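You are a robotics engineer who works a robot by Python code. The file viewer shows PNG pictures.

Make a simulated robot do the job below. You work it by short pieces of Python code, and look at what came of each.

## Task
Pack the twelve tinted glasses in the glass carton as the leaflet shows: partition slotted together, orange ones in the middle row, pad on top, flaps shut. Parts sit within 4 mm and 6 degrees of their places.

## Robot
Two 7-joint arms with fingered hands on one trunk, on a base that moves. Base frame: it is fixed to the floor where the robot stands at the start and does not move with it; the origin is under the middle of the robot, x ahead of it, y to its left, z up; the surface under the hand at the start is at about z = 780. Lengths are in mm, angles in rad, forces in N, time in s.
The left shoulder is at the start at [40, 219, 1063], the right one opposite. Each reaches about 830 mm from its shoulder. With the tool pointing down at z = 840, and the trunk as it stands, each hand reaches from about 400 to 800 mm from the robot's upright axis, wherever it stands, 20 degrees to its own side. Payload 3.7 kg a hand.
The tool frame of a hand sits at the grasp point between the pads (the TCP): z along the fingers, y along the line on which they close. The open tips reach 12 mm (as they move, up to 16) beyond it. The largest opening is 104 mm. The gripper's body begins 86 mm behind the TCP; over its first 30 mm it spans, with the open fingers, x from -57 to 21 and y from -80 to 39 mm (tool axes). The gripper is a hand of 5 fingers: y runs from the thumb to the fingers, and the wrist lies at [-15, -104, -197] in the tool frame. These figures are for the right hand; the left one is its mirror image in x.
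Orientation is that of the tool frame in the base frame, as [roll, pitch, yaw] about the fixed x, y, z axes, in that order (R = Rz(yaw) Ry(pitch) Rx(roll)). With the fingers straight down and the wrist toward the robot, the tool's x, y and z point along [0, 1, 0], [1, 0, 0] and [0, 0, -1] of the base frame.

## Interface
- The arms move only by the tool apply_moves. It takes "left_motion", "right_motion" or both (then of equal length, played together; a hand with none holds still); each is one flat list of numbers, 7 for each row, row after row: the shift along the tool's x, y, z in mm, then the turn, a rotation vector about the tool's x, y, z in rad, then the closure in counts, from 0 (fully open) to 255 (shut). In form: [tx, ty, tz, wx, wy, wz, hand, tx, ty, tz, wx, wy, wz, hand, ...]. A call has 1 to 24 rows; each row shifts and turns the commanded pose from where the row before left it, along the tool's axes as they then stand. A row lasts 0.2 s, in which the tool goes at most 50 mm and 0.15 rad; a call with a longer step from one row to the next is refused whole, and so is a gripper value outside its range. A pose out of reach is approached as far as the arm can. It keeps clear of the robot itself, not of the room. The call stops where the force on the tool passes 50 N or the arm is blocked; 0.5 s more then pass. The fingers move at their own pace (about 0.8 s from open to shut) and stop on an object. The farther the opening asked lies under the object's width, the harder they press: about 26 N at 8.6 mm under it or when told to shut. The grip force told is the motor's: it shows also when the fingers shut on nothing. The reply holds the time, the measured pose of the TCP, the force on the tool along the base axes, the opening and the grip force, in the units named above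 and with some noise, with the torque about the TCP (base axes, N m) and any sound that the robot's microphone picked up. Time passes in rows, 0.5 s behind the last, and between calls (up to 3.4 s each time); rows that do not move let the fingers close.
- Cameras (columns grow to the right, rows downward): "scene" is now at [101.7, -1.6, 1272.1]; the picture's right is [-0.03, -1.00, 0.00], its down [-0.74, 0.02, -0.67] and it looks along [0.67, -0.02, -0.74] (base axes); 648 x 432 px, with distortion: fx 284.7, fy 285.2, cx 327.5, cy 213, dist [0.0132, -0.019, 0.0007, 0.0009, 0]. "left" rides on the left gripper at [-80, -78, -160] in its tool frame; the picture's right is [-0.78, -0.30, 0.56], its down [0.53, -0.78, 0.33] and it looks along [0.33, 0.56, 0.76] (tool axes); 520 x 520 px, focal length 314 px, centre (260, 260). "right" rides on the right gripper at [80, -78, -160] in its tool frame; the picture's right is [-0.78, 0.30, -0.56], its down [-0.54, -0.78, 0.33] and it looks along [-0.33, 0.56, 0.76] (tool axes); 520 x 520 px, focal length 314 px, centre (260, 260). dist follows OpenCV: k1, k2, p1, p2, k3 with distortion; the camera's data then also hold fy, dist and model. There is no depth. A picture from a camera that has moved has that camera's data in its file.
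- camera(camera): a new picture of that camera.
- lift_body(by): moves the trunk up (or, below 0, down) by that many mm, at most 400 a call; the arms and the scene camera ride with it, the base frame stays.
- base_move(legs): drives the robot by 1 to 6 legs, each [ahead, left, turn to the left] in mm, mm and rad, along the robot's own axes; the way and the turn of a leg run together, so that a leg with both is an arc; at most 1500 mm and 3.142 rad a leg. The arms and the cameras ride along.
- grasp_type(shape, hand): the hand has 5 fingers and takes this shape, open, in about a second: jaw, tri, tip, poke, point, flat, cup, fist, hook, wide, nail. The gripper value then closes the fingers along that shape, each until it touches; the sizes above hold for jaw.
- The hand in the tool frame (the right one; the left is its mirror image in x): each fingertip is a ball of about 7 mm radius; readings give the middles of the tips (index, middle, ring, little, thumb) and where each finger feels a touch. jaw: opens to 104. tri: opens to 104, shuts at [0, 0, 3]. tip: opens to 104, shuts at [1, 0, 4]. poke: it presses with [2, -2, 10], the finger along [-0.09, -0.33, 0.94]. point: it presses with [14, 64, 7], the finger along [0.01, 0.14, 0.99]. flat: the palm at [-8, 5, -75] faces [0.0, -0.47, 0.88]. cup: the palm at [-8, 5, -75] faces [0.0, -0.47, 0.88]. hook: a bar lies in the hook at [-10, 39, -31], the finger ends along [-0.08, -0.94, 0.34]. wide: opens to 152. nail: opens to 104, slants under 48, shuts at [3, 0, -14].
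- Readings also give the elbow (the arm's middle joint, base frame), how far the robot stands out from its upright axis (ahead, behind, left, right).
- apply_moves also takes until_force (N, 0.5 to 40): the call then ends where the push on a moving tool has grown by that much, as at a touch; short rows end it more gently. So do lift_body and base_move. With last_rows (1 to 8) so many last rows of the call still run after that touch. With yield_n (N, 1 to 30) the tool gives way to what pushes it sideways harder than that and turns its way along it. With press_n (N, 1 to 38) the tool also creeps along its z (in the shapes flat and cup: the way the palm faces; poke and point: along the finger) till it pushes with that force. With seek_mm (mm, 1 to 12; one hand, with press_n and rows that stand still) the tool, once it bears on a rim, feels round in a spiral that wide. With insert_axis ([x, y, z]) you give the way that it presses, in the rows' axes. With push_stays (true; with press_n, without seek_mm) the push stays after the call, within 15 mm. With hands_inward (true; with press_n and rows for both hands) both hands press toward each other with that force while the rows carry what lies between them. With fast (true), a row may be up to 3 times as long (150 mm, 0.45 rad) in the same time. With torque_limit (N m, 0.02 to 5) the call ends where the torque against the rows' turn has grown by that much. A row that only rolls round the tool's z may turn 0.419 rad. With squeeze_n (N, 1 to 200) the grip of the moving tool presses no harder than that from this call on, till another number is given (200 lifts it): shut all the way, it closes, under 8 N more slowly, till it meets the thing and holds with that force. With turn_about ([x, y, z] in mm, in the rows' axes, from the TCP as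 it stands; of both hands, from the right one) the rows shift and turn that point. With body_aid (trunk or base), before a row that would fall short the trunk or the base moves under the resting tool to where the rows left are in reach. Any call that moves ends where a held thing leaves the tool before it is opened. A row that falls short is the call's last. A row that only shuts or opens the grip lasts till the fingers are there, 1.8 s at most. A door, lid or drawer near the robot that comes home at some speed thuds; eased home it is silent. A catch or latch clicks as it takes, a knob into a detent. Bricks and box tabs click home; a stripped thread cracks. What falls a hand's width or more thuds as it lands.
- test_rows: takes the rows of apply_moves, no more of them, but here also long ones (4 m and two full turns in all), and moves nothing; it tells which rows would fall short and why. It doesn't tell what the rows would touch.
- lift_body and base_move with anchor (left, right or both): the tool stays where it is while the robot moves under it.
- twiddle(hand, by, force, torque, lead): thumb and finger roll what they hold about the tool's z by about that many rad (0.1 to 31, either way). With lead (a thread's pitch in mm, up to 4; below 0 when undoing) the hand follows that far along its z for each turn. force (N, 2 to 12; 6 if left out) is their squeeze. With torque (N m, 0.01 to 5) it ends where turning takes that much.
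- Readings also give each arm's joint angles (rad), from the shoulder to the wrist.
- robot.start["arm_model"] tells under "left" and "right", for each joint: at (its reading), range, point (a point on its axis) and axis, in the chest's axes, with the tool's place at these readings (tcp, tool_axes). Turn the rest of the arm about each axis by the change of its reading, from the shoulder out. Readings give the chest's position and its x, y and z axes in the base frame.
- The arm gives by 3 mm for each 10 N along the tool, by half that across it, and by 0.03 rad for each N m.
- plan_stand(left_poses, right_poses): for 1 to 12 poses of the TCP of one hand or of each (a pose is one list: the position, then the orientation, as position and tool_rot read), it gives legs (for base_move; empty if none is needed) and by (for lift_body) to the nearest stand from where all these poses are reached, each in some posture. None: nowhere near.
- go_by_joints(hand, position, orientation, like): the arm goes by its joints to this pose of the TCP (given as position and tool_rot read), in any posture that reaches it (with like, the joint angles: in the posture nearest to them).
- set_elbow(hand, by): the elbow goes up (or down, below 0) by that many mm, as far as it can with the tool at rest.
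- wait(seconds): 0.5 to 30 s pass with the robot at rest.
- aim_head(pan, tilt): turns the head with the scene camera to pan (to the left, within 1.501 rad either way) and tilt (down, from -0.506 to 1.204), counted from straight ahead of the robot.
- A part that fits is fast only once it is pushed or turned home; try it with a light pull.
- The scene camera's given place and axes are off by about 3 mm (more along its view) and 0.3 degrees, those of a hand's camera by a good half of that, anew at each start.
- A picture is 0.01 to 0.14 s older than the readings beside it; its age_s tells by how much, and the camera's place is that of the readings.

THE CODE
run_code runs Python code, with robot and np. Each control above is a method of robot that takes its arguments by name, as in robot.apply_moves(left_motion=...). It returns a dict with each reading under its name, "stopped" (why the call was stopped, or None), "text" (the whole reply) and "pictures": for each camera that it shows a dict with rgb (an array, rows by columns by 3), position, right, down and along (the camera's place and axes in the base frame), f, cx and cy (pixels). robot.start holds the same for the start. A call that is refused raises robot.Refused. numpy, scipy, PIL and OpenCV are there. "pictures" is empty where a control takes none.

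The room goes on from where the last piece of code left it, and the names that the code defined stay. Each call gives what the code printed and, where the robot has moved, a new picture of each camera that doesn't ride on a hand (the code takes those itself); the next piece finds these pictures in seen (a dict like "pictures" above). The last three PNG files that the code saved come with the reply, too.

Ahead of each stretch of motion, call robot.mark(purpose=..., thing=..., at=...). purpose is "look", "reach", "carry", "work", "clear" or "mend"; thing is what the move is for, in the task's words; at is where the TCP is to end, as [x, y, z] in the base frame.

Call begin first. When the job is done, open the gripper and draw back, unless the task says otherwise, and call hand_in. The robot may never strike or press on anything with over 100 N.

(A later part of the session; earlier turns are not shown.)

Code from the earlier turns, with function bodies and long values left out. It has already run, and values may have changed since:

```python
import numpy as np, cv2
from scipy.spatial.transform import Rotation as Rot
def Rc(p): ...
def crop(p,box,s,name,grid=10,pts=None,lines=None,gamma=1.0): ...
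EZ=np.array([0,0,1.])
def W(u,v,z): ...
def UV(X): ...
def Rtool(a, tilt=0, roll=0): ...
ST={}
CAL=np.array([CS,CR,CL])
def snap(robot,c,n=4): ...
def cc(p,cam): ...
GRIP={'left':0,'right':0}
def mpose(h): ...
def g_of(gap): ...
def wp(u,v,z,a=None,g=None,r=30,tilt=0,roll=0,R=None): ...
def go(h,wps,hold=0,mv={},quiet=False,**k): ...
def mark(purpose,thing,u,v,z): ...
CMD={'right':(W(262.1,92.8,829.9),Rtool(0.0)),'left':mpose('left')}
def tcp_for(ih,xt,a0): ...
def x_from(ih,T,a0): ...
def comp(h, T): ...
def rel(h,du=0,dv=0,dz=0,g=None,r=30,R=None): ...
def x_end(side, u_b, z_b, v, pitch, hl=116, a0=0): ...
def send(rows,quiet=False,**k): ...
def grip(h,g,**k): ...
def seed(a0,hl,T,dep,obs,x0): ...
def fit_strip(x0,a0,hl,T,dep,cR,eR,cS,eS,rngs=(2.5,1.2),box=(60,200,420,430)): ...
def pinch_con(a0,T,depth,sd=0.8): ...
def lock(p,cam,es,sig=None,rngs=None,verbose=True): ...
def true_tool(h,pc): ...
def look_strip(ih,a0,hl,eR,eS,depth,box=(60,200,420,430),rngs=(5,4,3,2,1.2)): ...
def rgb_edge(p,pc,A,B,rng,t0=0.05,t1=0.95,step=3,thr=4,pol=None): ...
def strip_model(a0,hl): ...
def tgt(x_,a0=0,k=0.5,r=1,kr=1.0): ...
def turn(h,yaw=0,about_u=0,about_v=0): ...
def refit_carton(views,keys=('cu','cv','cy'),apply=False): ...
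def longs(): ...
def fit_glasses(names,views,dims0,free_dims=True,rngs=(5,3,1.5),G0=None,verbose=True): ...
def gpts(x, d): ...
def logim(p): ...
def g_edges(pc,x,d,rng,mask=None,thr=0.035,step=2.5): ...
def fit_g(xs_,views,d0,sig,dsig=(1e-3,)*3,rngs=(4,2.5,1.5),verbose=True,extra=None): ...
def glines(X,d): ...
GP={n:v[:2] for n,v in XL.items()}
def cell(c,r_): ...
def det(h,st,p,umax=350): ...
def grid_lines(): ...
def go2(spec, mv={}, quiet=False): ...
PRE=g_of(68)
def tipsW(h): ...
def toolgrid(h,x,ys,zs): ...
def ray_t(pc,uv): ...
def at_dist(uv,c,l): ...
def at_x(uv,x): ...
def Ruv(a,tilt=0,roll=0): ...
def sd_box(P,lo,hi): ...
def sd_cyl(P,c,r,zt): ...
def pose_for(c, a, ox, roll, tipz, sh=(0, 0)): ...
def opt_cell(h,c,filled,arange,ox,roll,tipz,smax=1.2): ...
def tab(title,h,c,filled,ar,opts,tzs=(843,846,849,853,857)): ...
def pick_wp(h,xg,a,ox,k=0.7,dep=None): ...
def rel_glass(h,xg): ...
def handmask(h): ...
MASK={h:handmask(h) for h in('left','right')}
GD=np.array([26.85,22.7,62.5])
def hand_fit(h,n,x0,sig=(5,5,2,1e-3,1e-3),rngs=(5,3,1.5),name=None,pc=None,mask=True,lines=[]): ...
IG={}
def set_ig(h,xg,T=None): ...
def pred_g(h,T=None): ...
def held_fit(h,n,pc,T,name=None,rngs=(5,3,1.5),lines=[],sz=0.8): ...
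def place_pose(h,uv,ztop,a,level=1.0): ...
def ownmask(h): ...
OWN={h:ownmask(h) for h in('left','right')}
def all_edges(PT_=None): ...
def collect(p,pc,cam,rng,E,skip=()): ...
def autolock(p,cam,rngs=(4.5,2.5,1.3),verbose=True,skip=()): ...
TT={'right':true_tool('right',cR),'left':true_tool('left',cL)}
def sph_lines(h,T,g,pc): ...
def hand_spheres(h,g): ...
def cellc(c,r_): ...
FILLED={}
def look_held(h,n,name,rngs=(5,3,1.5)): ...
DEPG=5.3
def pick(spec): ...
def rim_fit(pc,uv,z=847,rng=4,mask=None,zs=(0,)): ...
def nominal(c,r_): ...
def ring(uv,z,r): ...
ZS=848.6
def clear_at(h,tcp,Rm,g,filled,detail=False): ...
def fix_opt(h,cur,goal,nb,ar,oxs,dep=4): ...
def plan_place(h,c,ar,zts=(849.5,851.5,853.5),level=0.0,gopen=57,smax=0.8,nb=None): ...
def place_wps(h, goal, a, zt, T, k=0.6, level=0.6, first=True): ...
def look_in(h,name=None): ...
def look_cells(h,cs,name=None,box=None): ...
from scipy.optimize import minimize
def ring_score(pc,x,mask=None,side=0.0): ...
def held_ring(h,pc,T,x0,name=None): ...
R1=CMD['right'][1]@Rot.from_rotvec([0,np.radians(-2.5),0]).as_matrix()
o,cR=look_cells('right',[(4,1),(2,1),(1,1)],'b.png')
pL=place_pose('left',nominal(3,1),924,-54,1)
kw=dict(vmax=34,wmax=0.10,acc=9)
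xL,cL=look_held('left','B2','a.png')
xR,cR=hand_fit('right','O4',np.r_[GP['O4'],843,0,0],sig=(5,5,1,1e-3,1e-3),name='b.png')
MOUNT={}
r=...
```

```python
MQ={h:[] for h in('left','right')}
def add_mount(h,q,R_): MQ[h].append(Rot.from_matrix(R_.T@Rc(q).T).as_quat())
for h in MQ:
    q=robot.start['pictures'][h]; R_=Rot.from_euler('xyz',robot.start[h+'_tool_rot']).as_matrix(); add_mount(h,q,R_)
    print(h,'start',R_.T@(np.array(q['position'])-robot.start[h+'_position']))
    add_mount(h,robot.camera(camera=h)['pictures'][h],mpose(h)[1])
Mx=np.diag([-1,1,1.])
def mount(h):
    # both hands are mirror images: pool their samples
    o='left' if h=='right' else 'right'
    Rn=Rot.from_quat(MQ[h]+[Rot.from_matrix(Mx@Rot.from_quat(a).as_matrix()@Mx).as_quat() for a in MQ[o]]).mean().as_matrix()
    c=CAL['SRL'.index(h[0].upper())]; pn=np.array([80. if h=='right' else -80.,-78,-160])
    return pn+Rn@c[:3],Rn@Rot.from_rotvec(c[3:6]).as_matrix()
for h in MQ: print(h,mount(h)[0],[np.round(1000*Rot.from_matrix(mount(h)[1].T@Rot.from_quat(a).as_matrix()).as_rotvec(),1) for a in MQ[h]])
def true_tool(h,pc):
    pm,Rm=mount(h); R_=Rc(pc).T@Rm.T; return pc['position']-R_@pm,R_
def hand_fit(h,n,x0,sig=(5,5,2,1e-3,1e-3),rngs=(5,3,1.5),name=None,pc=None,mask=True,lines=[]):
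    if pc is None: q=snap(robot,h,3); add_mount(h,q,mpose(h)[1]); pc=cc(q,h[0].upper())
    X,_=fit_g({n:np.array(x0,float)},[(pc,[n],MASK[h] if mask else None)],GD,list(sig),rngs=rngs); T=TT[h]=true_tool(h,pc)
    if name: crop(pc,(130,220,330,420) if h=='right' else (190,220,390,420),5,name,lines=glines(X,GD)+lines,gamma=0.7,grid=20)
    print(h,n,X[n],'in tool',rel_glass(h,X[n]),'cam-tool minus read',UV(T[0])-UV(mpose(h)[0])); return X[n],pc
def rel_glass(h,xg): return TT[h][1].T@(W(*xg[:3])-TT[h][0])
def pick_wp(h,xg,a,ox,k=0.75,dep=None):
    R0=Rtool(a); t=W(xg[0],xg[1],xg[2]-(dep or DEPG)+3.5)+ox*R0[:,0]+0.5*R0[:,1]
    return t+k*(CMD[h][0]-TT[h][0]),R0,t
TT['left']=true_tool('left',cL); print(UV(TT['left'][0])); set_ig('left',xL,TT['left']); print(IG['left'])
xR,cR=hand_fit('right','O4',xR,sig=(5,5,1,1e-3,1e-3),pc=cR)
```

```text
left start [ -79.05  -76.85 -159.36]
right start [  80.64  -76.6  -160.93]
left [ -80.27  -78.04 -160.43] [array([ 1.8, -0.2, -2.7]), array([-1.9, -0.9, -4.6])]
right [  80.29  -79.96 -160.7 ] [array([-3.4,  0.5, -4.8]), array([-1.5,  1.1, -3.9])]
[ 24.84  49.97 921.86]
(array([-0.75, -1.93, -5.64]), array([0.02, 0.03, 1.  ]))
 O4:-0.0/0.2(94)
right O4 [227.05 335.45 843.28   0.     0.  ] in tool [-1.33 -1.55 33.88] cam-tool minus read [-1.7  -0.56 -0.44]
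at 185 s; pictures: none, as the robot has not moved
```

```python
goal=nominal(3,1)+[-0.3,-0.4]
mark('carry','blue glass',*goal,850)
tR=pick_wp('right',np.r_[xR[:2],843],0,3.0)
r=go2({'left':(place_wps('left',goal,-53,861,TT['left'],k=0.9),dict(vmax=5,acc=3,vend=3,wmax=0.03)),
       'right':([dict(p=tR[0]+18*EZ,R=tR[1],r=8),dict(p=tR[0],R=tR[1])],dict(vmax=5,acc=3))},mv=dict(until_force=2.5))
xL,cL=look_in('left','a.png'); print(goal)
xR,cR=hand_fit('right','O4',np.r_[xR[:2],843,0,0],sig=(5,5,0.7,1e-3,1e-3),name='b.png')
```

```text
rows 15
stopped:  | t 188.1
  left uv [ 27.74  57.31 857.1 ] err [ 0.61 -1.68  2.9 ] mrad [ 0.39 -3.11 -2.48] F [ 0.44 -0.72  0.2 ] gap 45.1 ff 8.2 elb [-349.  -66. 1064.]
  right uv [224.77 336.94 840.8 ] err [ 0.1  -0.53 -1.03] mrad [ 0.6   2.   -2.42] F [ 0.43  0.51 -0.1 ] gap 66.0 ff 0.1 elb [ 194.  -58. 1036.]
  >> left_touch: [[-0.2, 24.2, 3.0], -, -, -, [-0.9, -26.3, 1.7]]
lock L [ 1.2  0.1 -1.5] [-1.9  1.4 -1.1] 15
left true [ 26.22  54.34 856.83] cmd [ 27.13  58.99 854.2 ] glass [ 25.16  52.69 862.51   0.34   0.6 ] rim [  0.36  25.16  53.94 862.51]
[24.95 54.51]
 O4:-0.1/0.2(75)
right O4 [225.46 336.17 844.01   0.    -0.  ] in tool [-1.99 -2.08 -3.41] cam-tool minus read [-1.3   1.32 -0.2 ]
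at 188 s; pictures: scene, a.png, b.png
```

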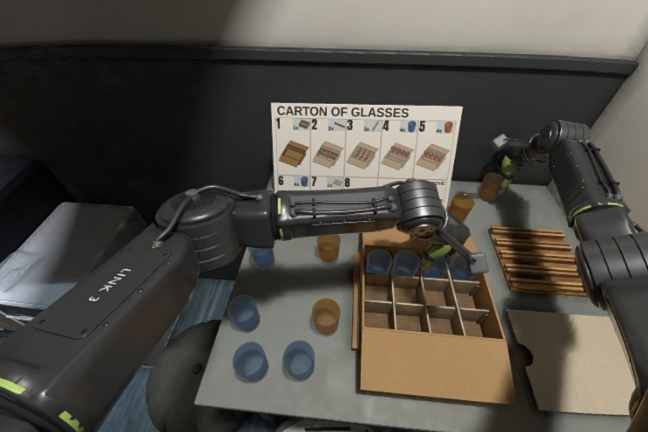

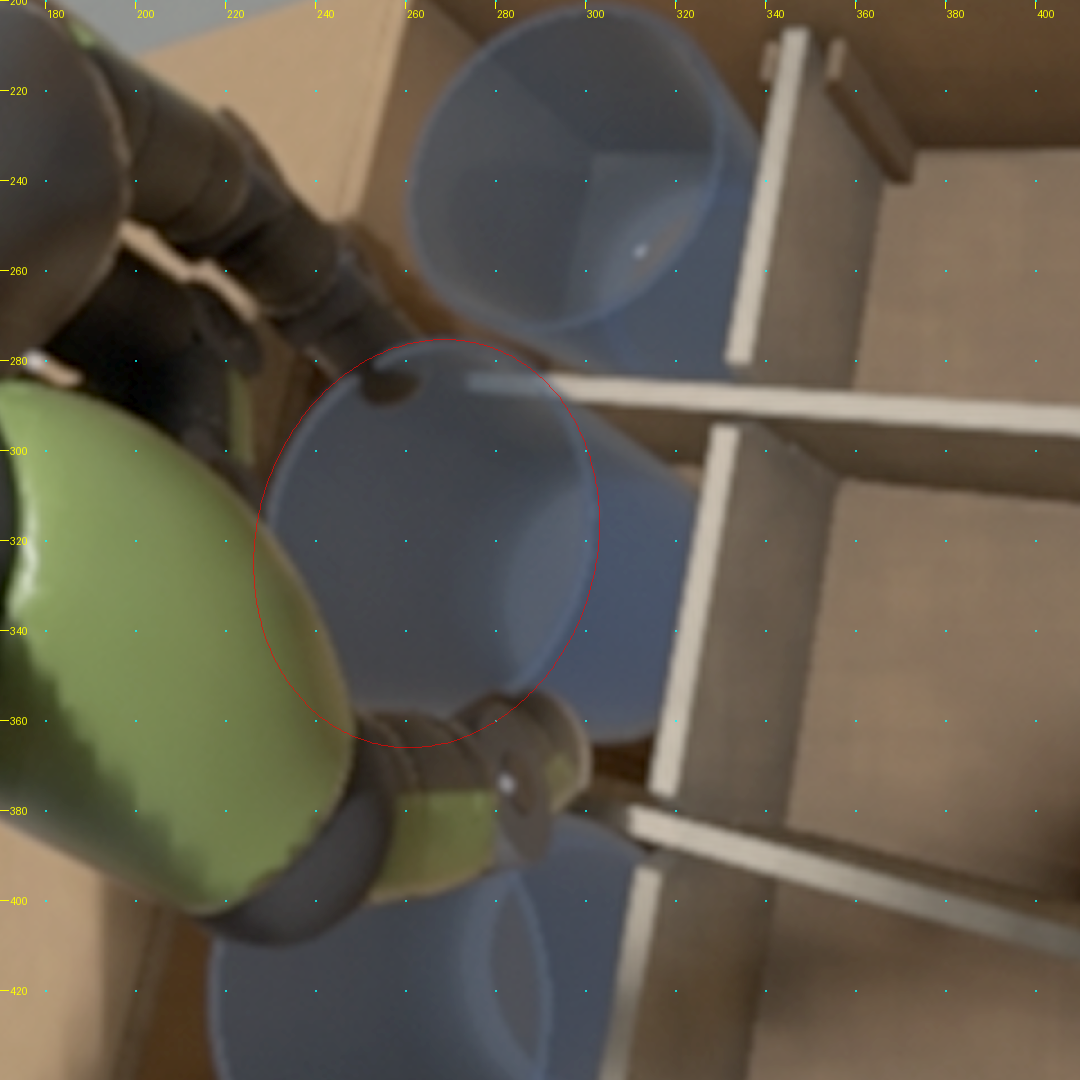

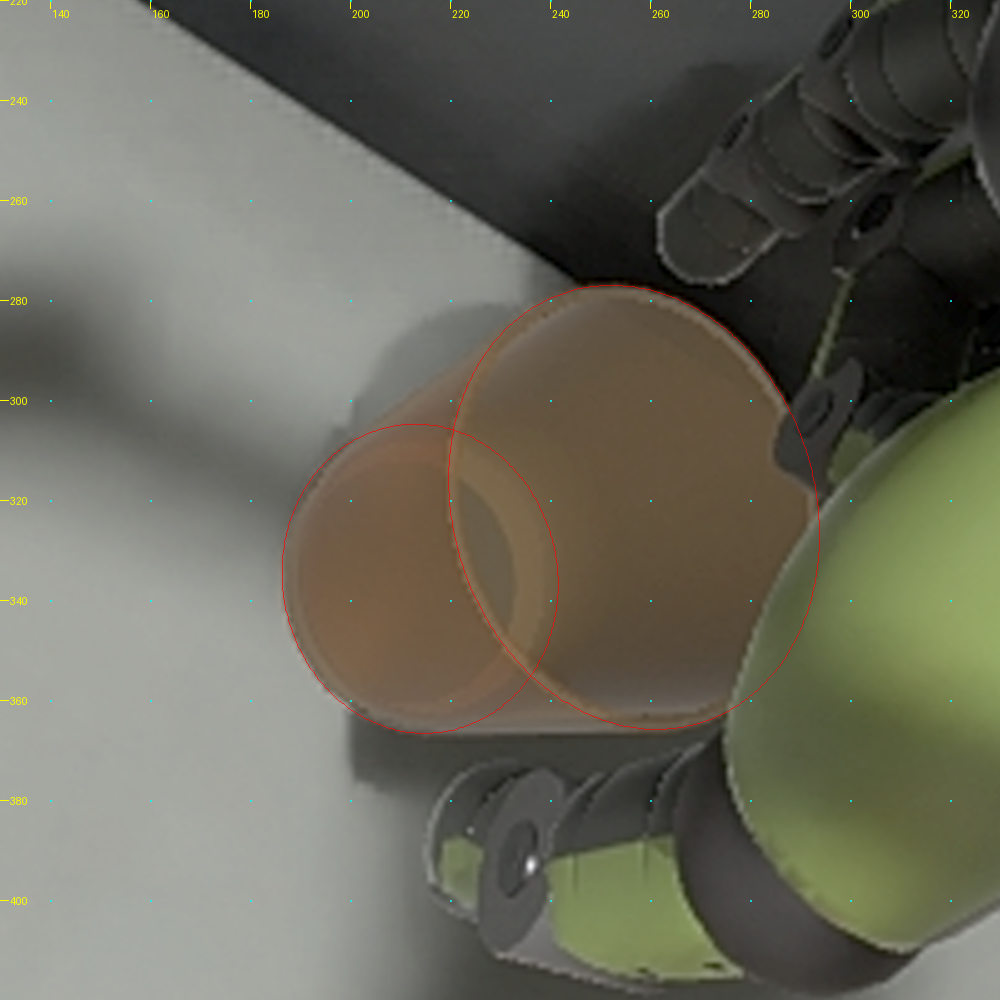

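```python
r=go('left',[rel('left',du=-0.3,dz=-12.3)],mv=dict(until_force=2),vmax=3.5,acc=3,vend=1.5)
xL,cL=look_in('left','a.png'); print(goal)
```

```text
stopped: stopped in row 5 (left hand): the force on the tool changed by as much as was asked; the commanded pose now li | t 189.7
  left uv [ 27.46  56.96 846.3 ] err [ 0.52 -2.03 -0.01] mrad [ 0.39 -3.11 -2.48] F [ 0.3  -0.89  0.  ] gap 44.6 ff 8.1 elb [-351.  -68. 1057.]
  >> left_touch: [[-0.2, 24.1, 3.4], -, -, -, [-0.8, -26.0, 2.6]]
lock L [ 1.3  2.2 -2.2] [-2.4  1.7 -0.8] 15
left true [ 25.41  54.98 846.87] cmd [ 26.94  58.99 846.31] glass [ 24.35  53.95 852.54   0.36   0.59] rim [  0.39  23.6   54.2  852.54]
[24.95 54.51]
at 190 s; pictures: scene, a.png
```

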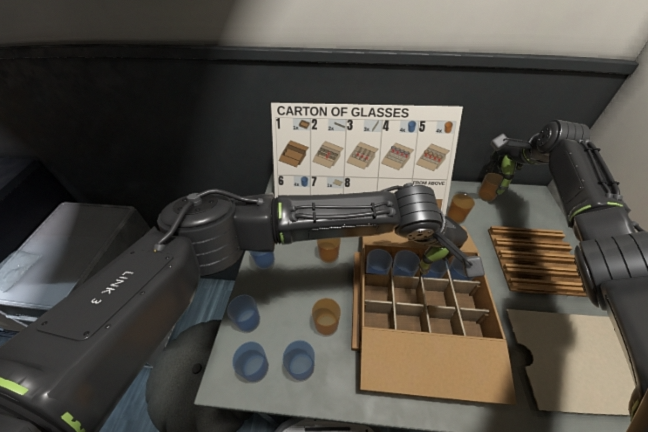

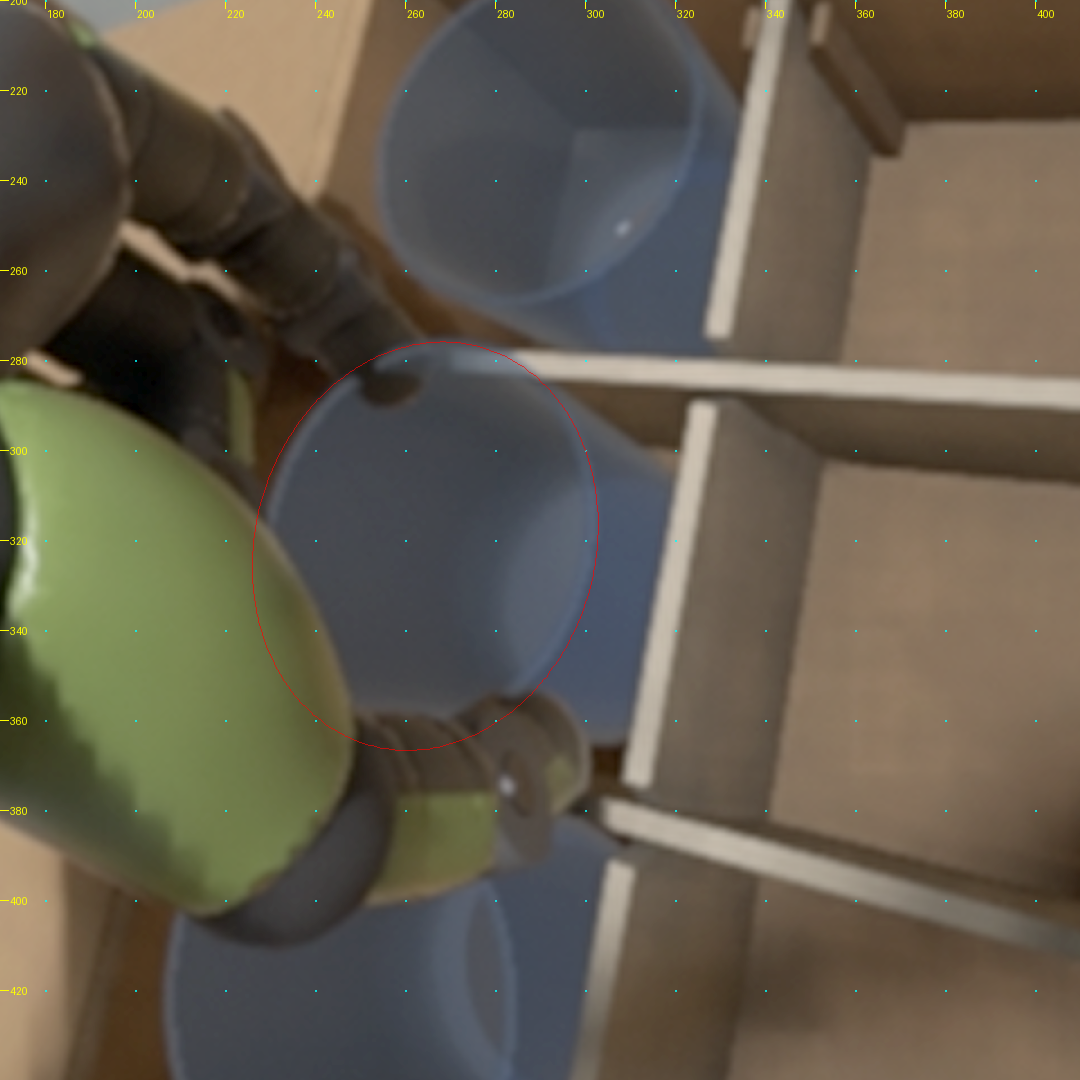

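```python
mark('clear','blue glass',*nominal(3,1),875)
r=send({'left':[0,0,0,0,0,0,g_of(55.5)],'right':[0,0,0,0,0,0,255.]},squeeze_n=8)
x,pc=hand_fit('right','O4',np.r_[xR[:2],843,0,0],sig=(5,5,0.7,1e-3,1e-3)); set_ig('right',x,TT['right']); held_fit('right','O4',pc,TT['right'],'b.png'); IG['right']=(IG['right'][0],IG['right'][1]*0.3+np.array([0,0,0.7]))
R0=Ruv(-39); t=np.r_[FILLED[(1,1)],866]-8*R0[:,0]+0.0*R0[:,1]+np.array([1.5,3,-2.5])
mark('mend','blue glass',*t)
r=go2({'left':([rel('left',dz=20,r=8),rel('left',dz=36,du=-15,r=20),wp(t[0]+8,t[1],881,a=-39,g=g_of(56),r=12),wp(*t,a=-39,g=g_of(56))],dict(acc=9,vmax=30)),
       'right':([rel('right',dz=60,r=35),wp(222,290,930,a=3,r=50),wp(190,170,938,a=15)],dict(vmax=30,wmax=0.10,acc=9))})
o,cL=look_cells('left',[(1,1),(2,1),(3,1),(4,1)],'a.png')
```

```text
stopped:  | t 191.4
  left uv [ 27.48  57.06 846.3 ] err [ 0.54 -1.93 -0.01] mrad [ 1.78 -3.31 -6.47] F [-1.75 -4.72  1.6 ] gap 54.3 ff 0.1 elb [-351.  -68. 1057.]
  right uv [224.65 336.45 841.  ] err [-0.02 -1.02 -0.83] mrad [ 0.6   2.   -2.42] F [-0.24 -0.15  0.4 ] gap 45.6 ff 8.1 elb [ 194.  -59. 1035.]
  >> left_mean force: [-2.59, 0.19, 0.54] | left_touch: [[5.1, 43.9, -7.3], -, -, -, -] | right_mean force: [0.37, 0.1, -0.06] | right_touch: [[0.9, 24.9, 3.7], -, -, -, [-2.3, -27.1, 3.4]]
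 O4:-0.0/0.3(75)
right O4 [227.4  337.26 843.12   0.     0.  ] in tool [-2.16 -0.87 -2.37] cam-tool minus read [ 0.59  1.69 -0.25]
 O4:-0.0/0.2(76)
right O4 top [227.16 336.89 843.48] tilt [0.17 0.33] bottom [227.35 337.26] in tool [-1.92 -1.23 -2.73] [-0.19  0.13]
rows 11
stopped:  | t 194.1
  left uv [-84.31  48.93 863.4 ] err [-1.52 -1.53 -0.1 ] mrad [-1.72 -1.18 -2.74] F [-0.05  0.22  0.  ] gap 56.1 ff 0.1 elb [-453.  -75. 1060.]
  right uv [190.05 169.21 936.5 ] err [ 0.05 -0.79 -1.5 ] mrad [ 5.15  2.41 -2.22] F [ 0.39 -0.09 -0.2 ] gap 45.8 ff 7.5 elb [ 310. -184. 1016.]
  >> right_touch: [[1.3, 25.3, 4.1], -, -, -, [-2.3, -26.8, 2.7]]
lock L [ 0.7  1.  -2. ] [-1.6 -0.8 -0.8] 15
left true [-86.32  46.75 863.46] cmd [-82.78  50.47 863.5 ]
(1, 1) score 0.605 at [-88.25  53.25] off [ 5.1  -1.43]
(2, 1) score 0.465 at [-32.3   54.55] off [ 1.75 -0.25]
(3, 1) score 0.562 at [24.75 53.16] off [-0.5  -1.75]
(4, 1) score 0.751 at [84.45 53.3 ] off [-0.1  -1.73]
at 194 s; pictures: scene, b.png, a.png
```

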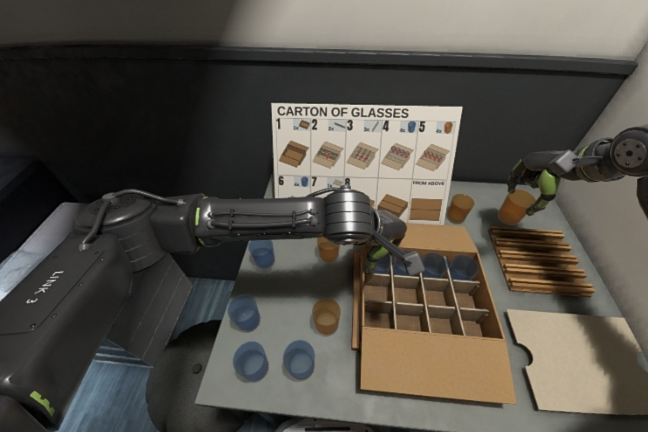

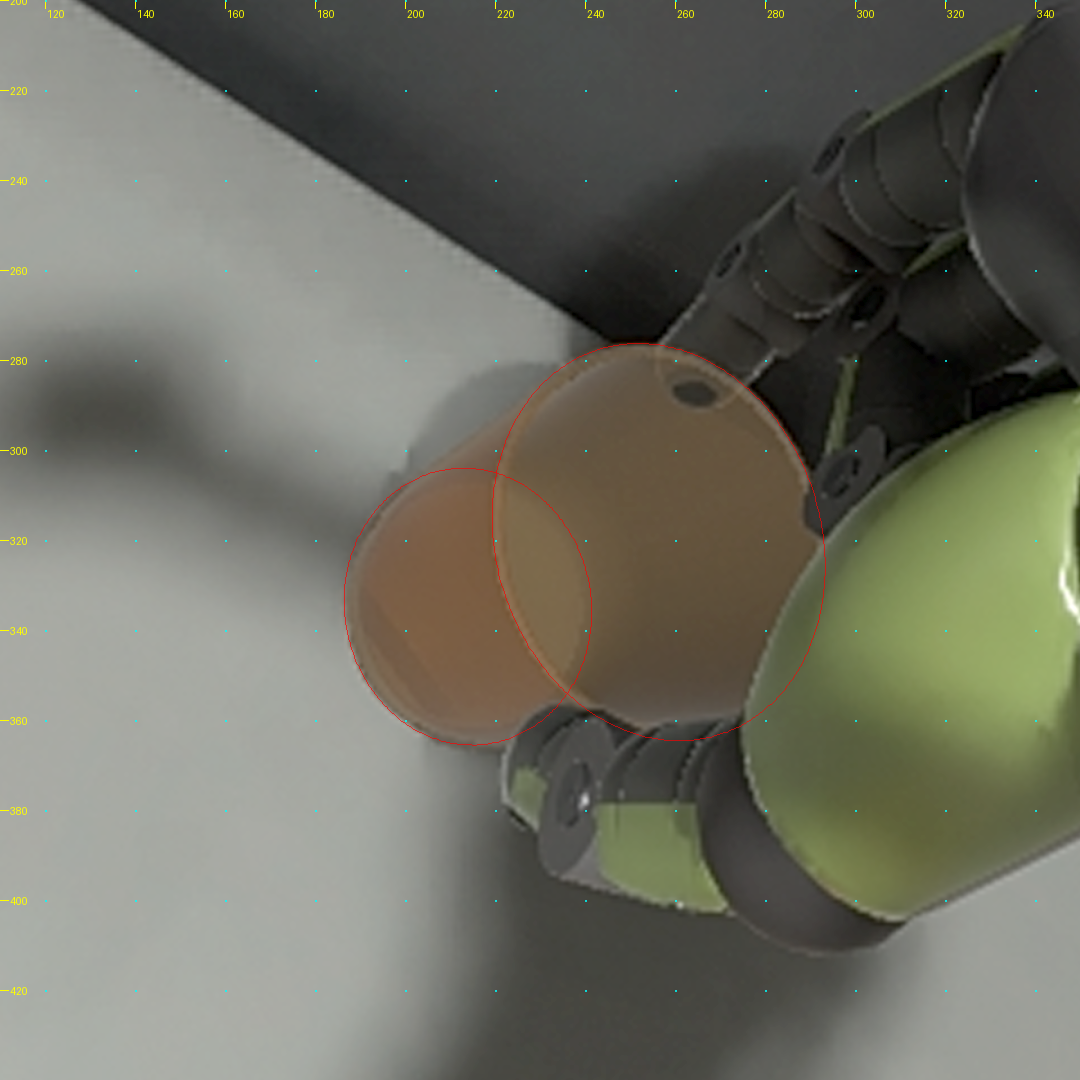

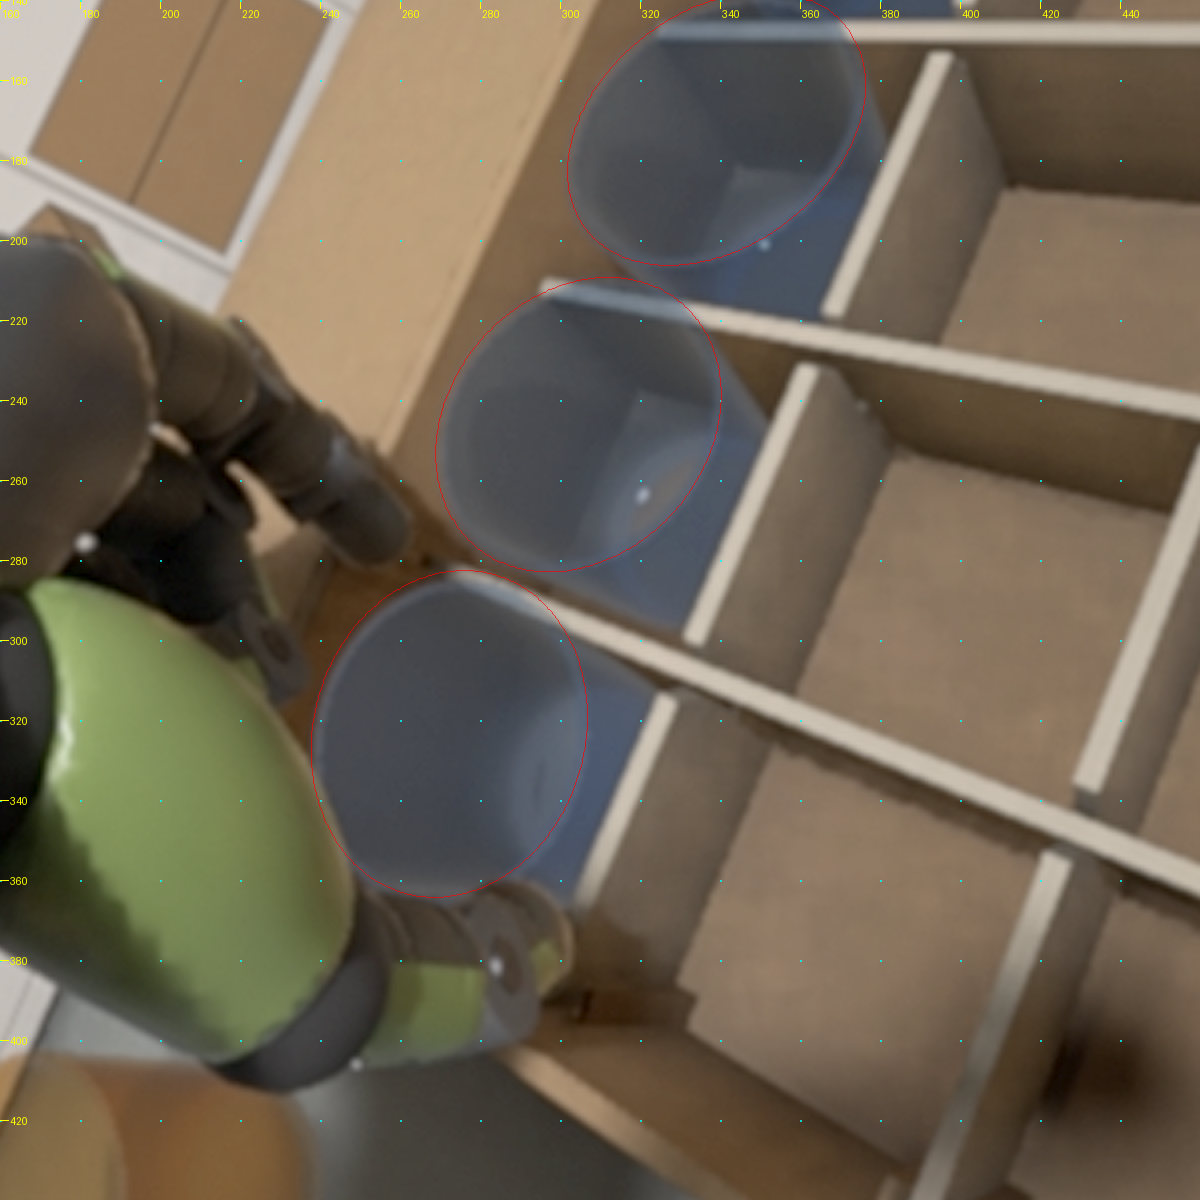

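```python
FILLED[(3,1)]=o[(3,1)]; FILLED[(4,1)]=(o[(4,1)]+FILLED[(4,1)])/2; FILLED[(2,1)]=(o[(2,1)]+FILLED[(2,1)])/2
for x0 in([-88.5,53.2],[-90,52.5]):
    s=minimize(lambda y:-ring_score(cL,np.r_[y,ZS,0,0],OWN['left']),x0,method='Nelder-Mead',options=dict(initial_simplex=np.array(x0)+np.r_[np.zeros((1,2)),np.eye(2)])); print(s.x,-s.fun)
X,_=fit_g({'B':np.r_[-89.3,53,ZS,0,0]},[(cL,['B'],MASK['left'])],GD,[3,3,0.3,0.3,0.3],rngs=(2.5,1.5)); print(X)
c1=np.array([-89.5,52.8])
crop(cL,(225,255,335,375),9,'a.png',lines=[ring(c1,ZS,26.85),ring(FILLED[(2,1)],ZS,26.85)],gamma=0.6,grid=20)
b=fix_opt('left',c1,nominal(1,1)+[0.8,-0.8],[FILLED[(2,1)]],range(-50,-24,2),(-5,-6,-7,-8,-9,-10,-11),dep=3.5)
```

```text
[-88.34  53.08] 0.45007981122947727
[-88.34  53.08] 0.4500798109454843
 B:-0.1/0.3(56)
{'B': array([-88.95,  52.6 , 848.68,  -0.01,  -0.08])}
left [-89.5  52.8] (np.float64(-0.2), -36, -10, -1, array([-0.1,  1.2, -0.2]), {'wall': [0.3, 6.8], 'part': [2.8, 4.5], 'nb': [-0.1, 44.3]})
at 194 s; pictures: a.png
```

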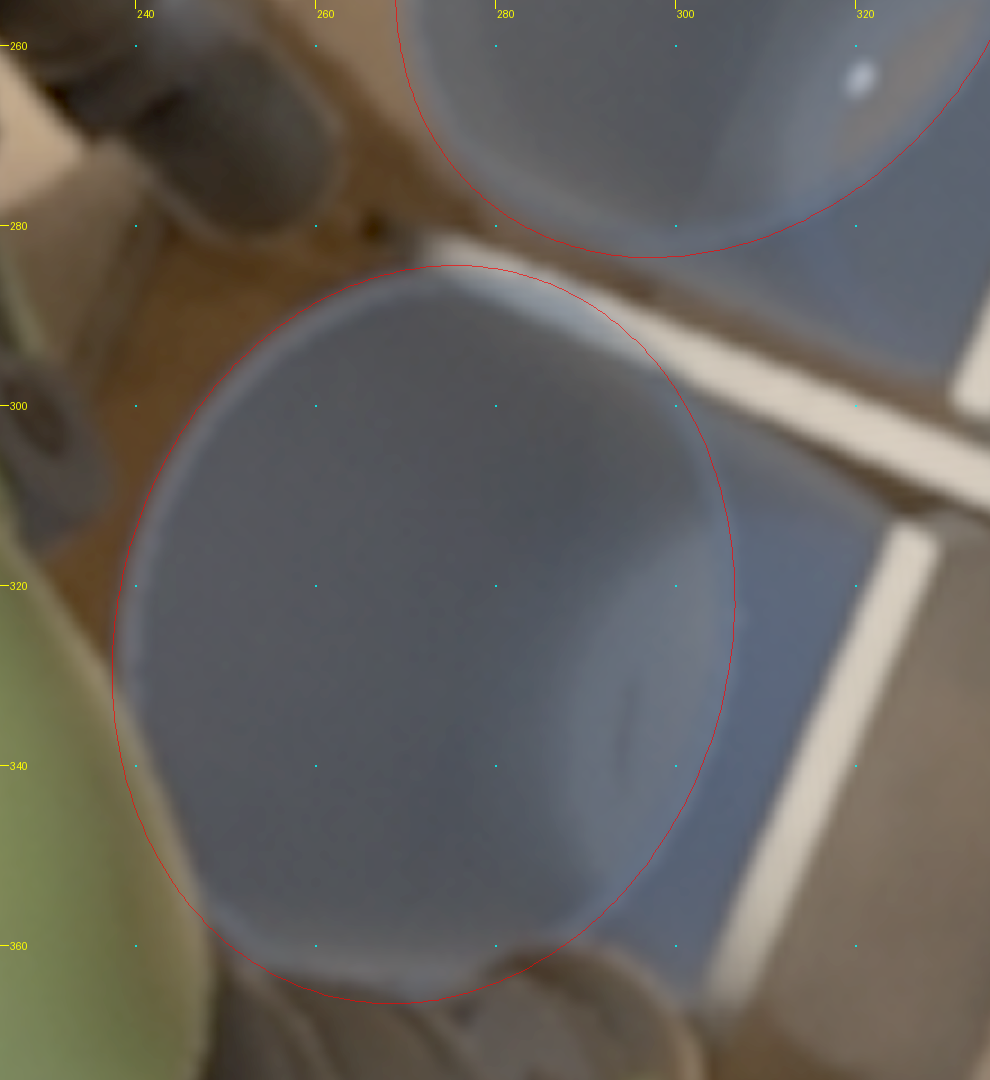

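```python
print(ST['left_fingertips'])
c1=np.array([-89.0,52.7]); a=-37; R0=Rtool(a); t=W(-61.0,73.4,845.0)-R0@np.array([-0.3,34.8,4]); print(UV(t),R0.T@(W(*c1,ZS)-t),clear_at('left',UV(t),Ruv(a),56,[FILLED[(2,1)]],True),clear_at('left',UV(t),Ruv(a),56,[c1],True))
T=TT['left']; p1=t+(CMD['left'][0]-T[0]); dR=Rot.from_matrix(T[1].T@CMD['left'][1]).as_matrix()
mark('mend','blue glass',*UV(t))
r=go('left',[dict(p=p1+11*EZ,R=R0@dR,r=1.5),dict(p=p1,R=R0@dR)],mv=dict(until_force=2),vmax=4,acc=3,vend=2,wmax=0.03)
o,cL=look_cells('left',[(1,1),(2,1)],'a.png'); T=TT['left']; print('in tool',T[1].T@(W(*o[(1,1)],ZS)-T[0]),'index',UV(T[0]+T[1]@np.array([-0.3,34.8,4])))
```

```text
[[0.0, 35.1, 3.9], [9.3, -3.8, -47.0], [25.2, -6.8, -56.6], [36.5, -8.0, -61.4], [0.2, -35.6, 3.2]]
[-82.18  45.79 849.  ] [9.6  1.42 0.4 ] {'wall': [1.6, 5.3], 'part': [3.2, 5.5], 'nb': [-0.7, 46.4]} {'wall': [1.6, 5.3], 'part': [3.2, 5.5], 'nb': [0.3, 4.7]}
stopped:  | t 195.8
  left uv [-77.53  48.03 850.1 ] err [ 1.11 -1.48  1.06] mrad [-2.65 -1.19 -3.83] F [-0.45  1.14  0.1 ] gap 56.1 ff 0.1 elb [-444.  -78. 1049.]
  >> right_touch: [[1.2, 24.3, 4.1], -, -, -, [-2.6, -27.3, 3.7]]
lock L [ 1.8  1.9 -2.3] [-0.8 -1.5 -0.9] 15
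left true [-79.88  44.79 849.94] cmd [-78.64  49.51 849.04]
(1, 1) score 0.611 at [-88.25  53.25] off [ 5.1  -1.43]
(2, 1) score 0.476 at [-32.18  54.3 ] off [ 1.88 -0.5 ]
in tool [11.77  1.72  1.34] index [-58.69  72.38 845.85]
at 196 s; pictures: scene, a.png
```

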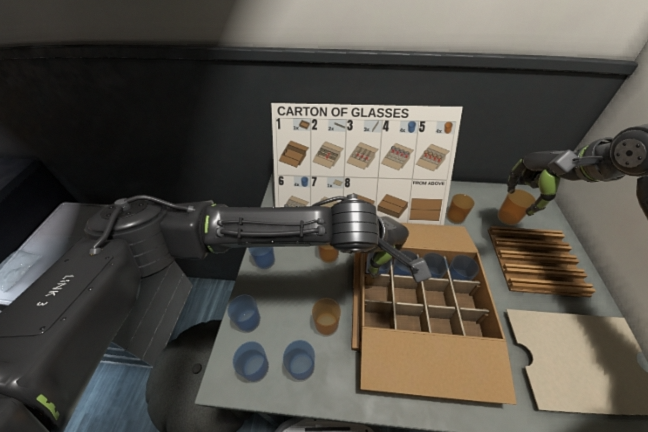

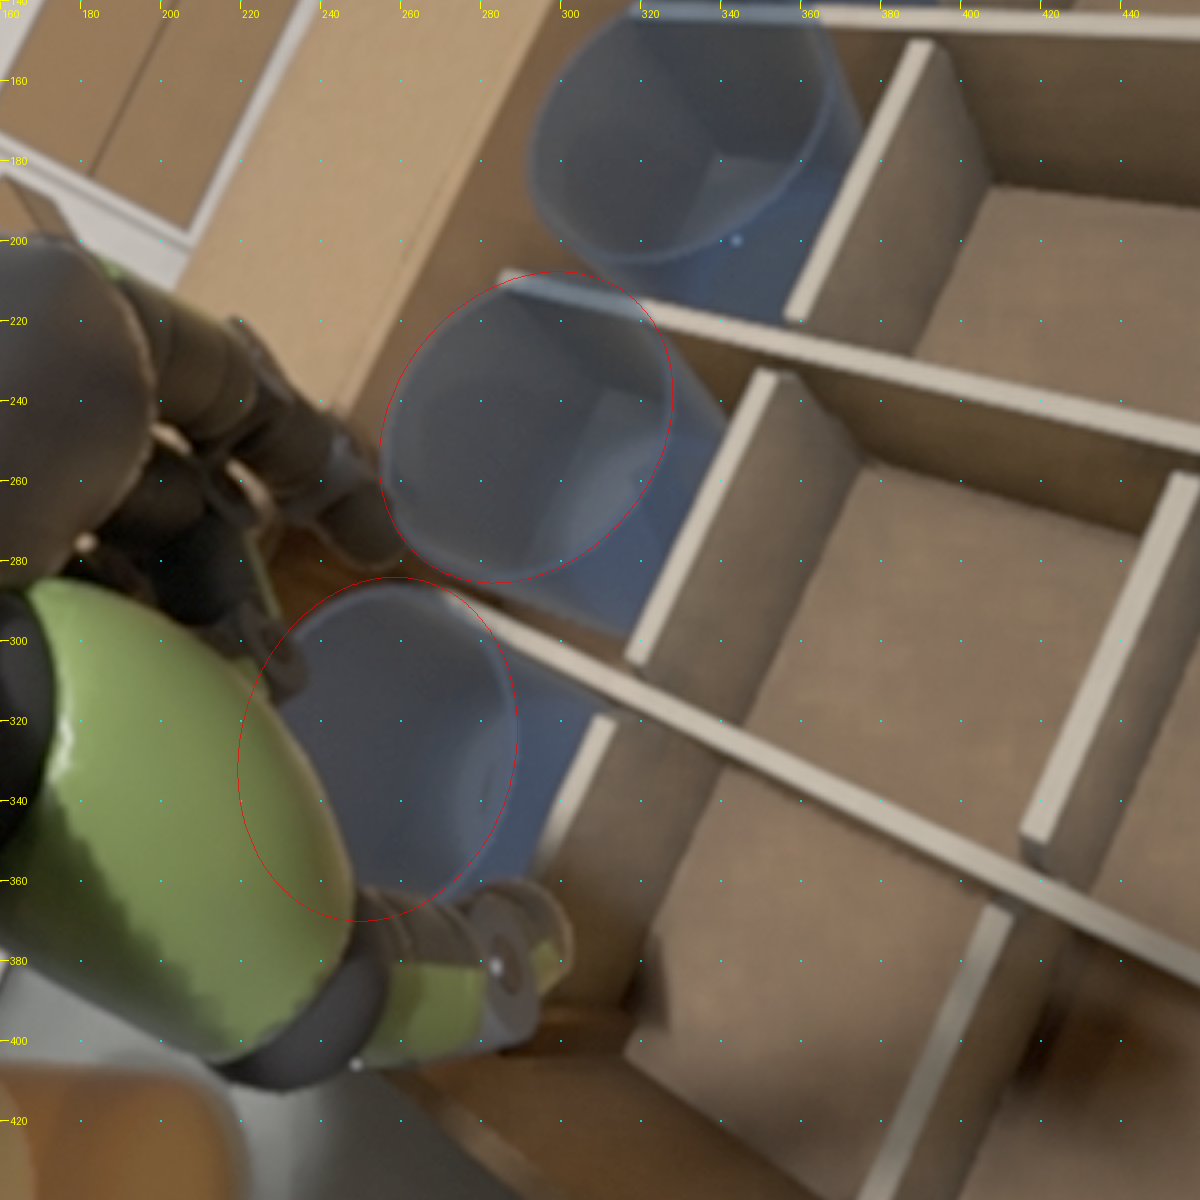

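```python
r=send({'left':[3.0,-0.3,1.6,0,0,0,float(GRIP['left']),0,0,0,0,0,0,255.]},squeeze_n=8)
o,cL=look_cells('left',[(1,1),(2,1)],'a.png'); T=TT['left']; set_ig('left',np.r_[o[(1,1)]-[0.5,0.4],ZS,0,0],T); print(IG['left'])
```

```text
stopped:  | t 197.3
  left uv [-81.63  50.24 846.6 ] err [-0.4  -0.82 -0.84] mrad [-2.65 -1.19 -4.83] F [ 0.17 -0.56  0.6 ] gap 42.2 ff 7.9 elb [-445.  -77. 1048.]
  >> left_touch: [[2.1, 22.5, 5.0], -, -, -, [1.3, -25.4, 1.4]] | right_touch: [[1.3, 25.1, 4.1], -, -, -, [-1.9, -26.4, 2.1]]
lock L [ 1.5  1.6 -3.1] [ 0.2  0.2 -1.3] 15
left true [-82.42  46.8  847.39] cmd [-81.23  51.07 847.44]
(1, 1) score 0.563 at [-88.   54.5] off [ 5.35 -0.18]
(2, 1) score 0.458 at [-32.18  54.3 ] off [ 1.88 -0.5 ]
(array([ 9.25,  2.16, -1.22]), array([0., 0., 1.]))
at 197 s; pictures: scene, a.png
```

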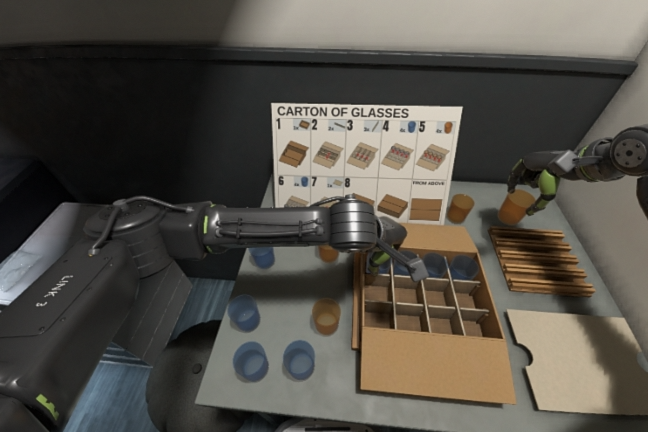

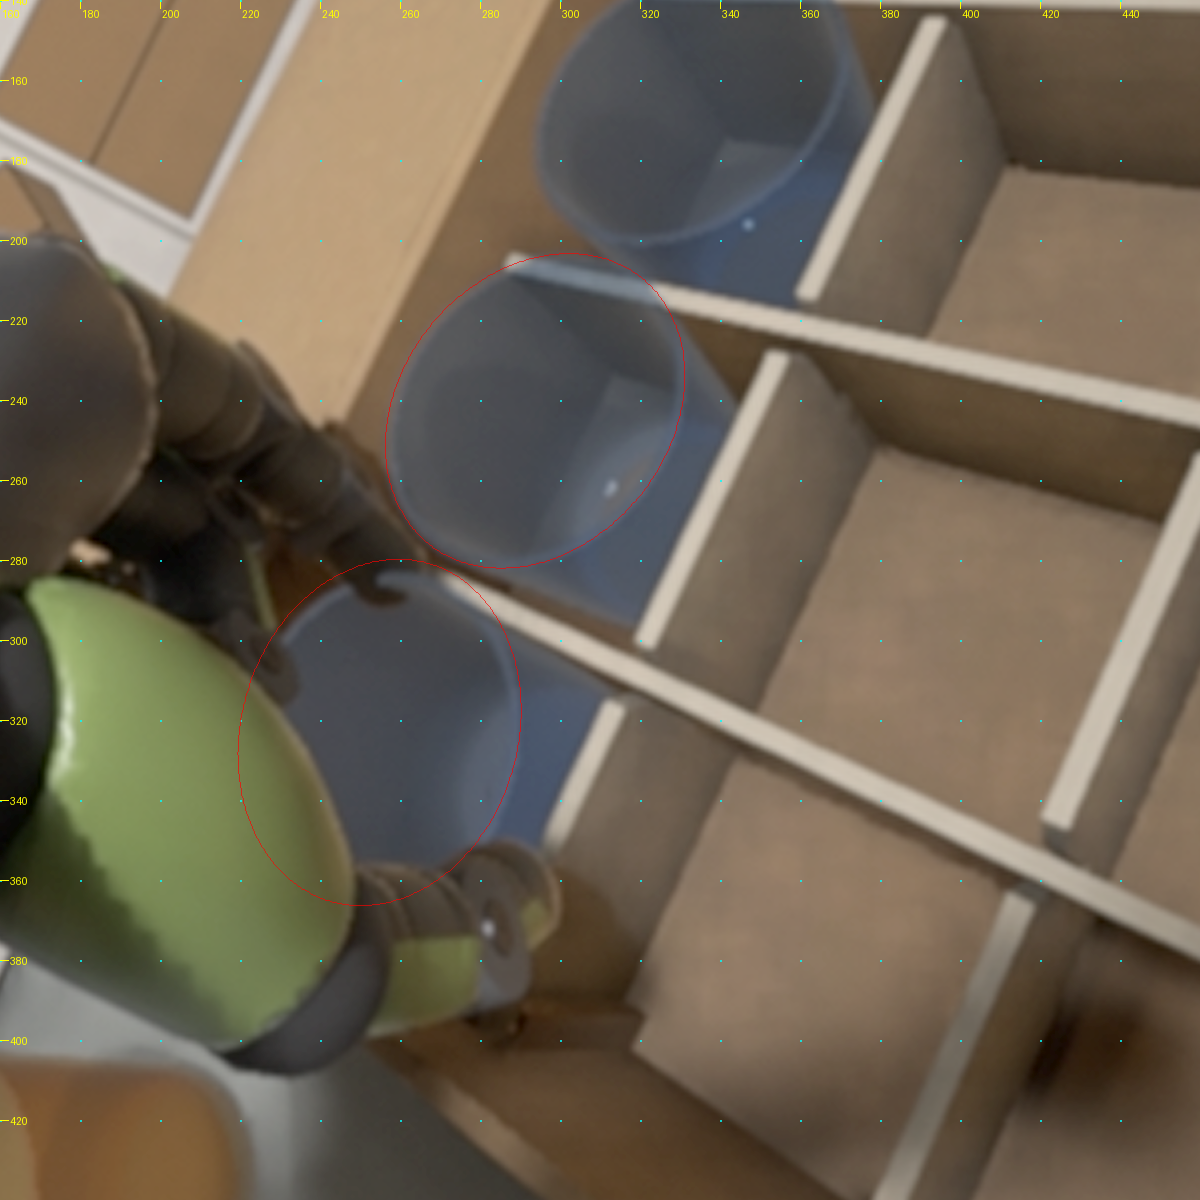

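```python
R1=CMD['left'][1]@Rot.from_rotvec([0,np.radians(4.5),0]).as_matrix(); d=(-4.2,1.0)
mark('mend','blue glass',*(UV(CMD['left'][0])+np.r_[d,0]))
r=go('left',[rel('left',dz=2.6,r=1),rel('left',du=d[0],dv=d[1],dz=2.6,R=R1,r=1),rel('left',du=d[0],dv=d[1],dz=0.3,R=R1)],mv=dict(until_force=3),vmax=3.5,acc=3,vend=2,wmax=0.04)
xL,cL=look_in('left','a.png'); print(nominal(1,1))
b=held_ring('left',cL,TT['left'],np.r_[xL[:3],0,0],'b.png')
```

```text
stopped:  | t 198.5
  left uv [-84.98  50.43 848.6 ] err [ 0.45 -1.64  0.86] mrad [-1.98 -3.62 -2.79] F [-0.18  1.38 -0.7 ] gap 42.4 ff 7.8 elb [-445.  -74. 1054.]
  >> left_touch: [[2.0, 22.3, 4.5], -, -, -, [2.4, -24.8, 1.8]] | right_touch: [[0.8, 25.0, 3.8], -, -, -, [-2.6, -26.9, 2.2]]
lock L [ 1.1  1.8 -2.1] [ 1.  -1.  -1.4] 15
left true [-86.92  47.74 848.7 ] cmd [-85.43  52.07 847.74] glass [-92.92  54.96 850.62  -3.39   2.79] rim [  0.66 -94.42  53.96 850.62]
[-93.35  54.68]
-6 0.489 [-94.71  54.77 851.05] bottom [-99.98  58.74] in tool [10.6   0.93 -1.55]
-4 0.492 [-94.57  54.23 851.09] bottom [-98.08  56.88] in tool [10.17  0.58 -1.62]
-2 0.501 [-94.47  54.11 850.63] bottom [-96.23  55.43] in tool [ 9.98  0.54 -1.17]
0 0.489 [-94.34  53.53 851.02] bottom [-94.34  53.53] in tool [ 9.56  0.16 -1.59]
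2 0.468 [-94.25  51.66 852.66] bottom [-92.49  50.34] in tool [ 8.49 -1.27 -3.33]
4 0.444 [-93.85  52.8  850.79] bottom [-90.34  50.15] in tool [ 8.71 -0.13 -1.44]
6 0.397 [-93.69  52.33 850.8 ] bottom [-88.42  48.36] in tool [ 8.3  -0.41 -1.47]
8 0.294 [-94.9   55.4  849.74] bottom [-87.88  50.11] in tool [11.03  1.31 -0.2 ]
at 199 s; pictures: scene, a.png, b.png
```

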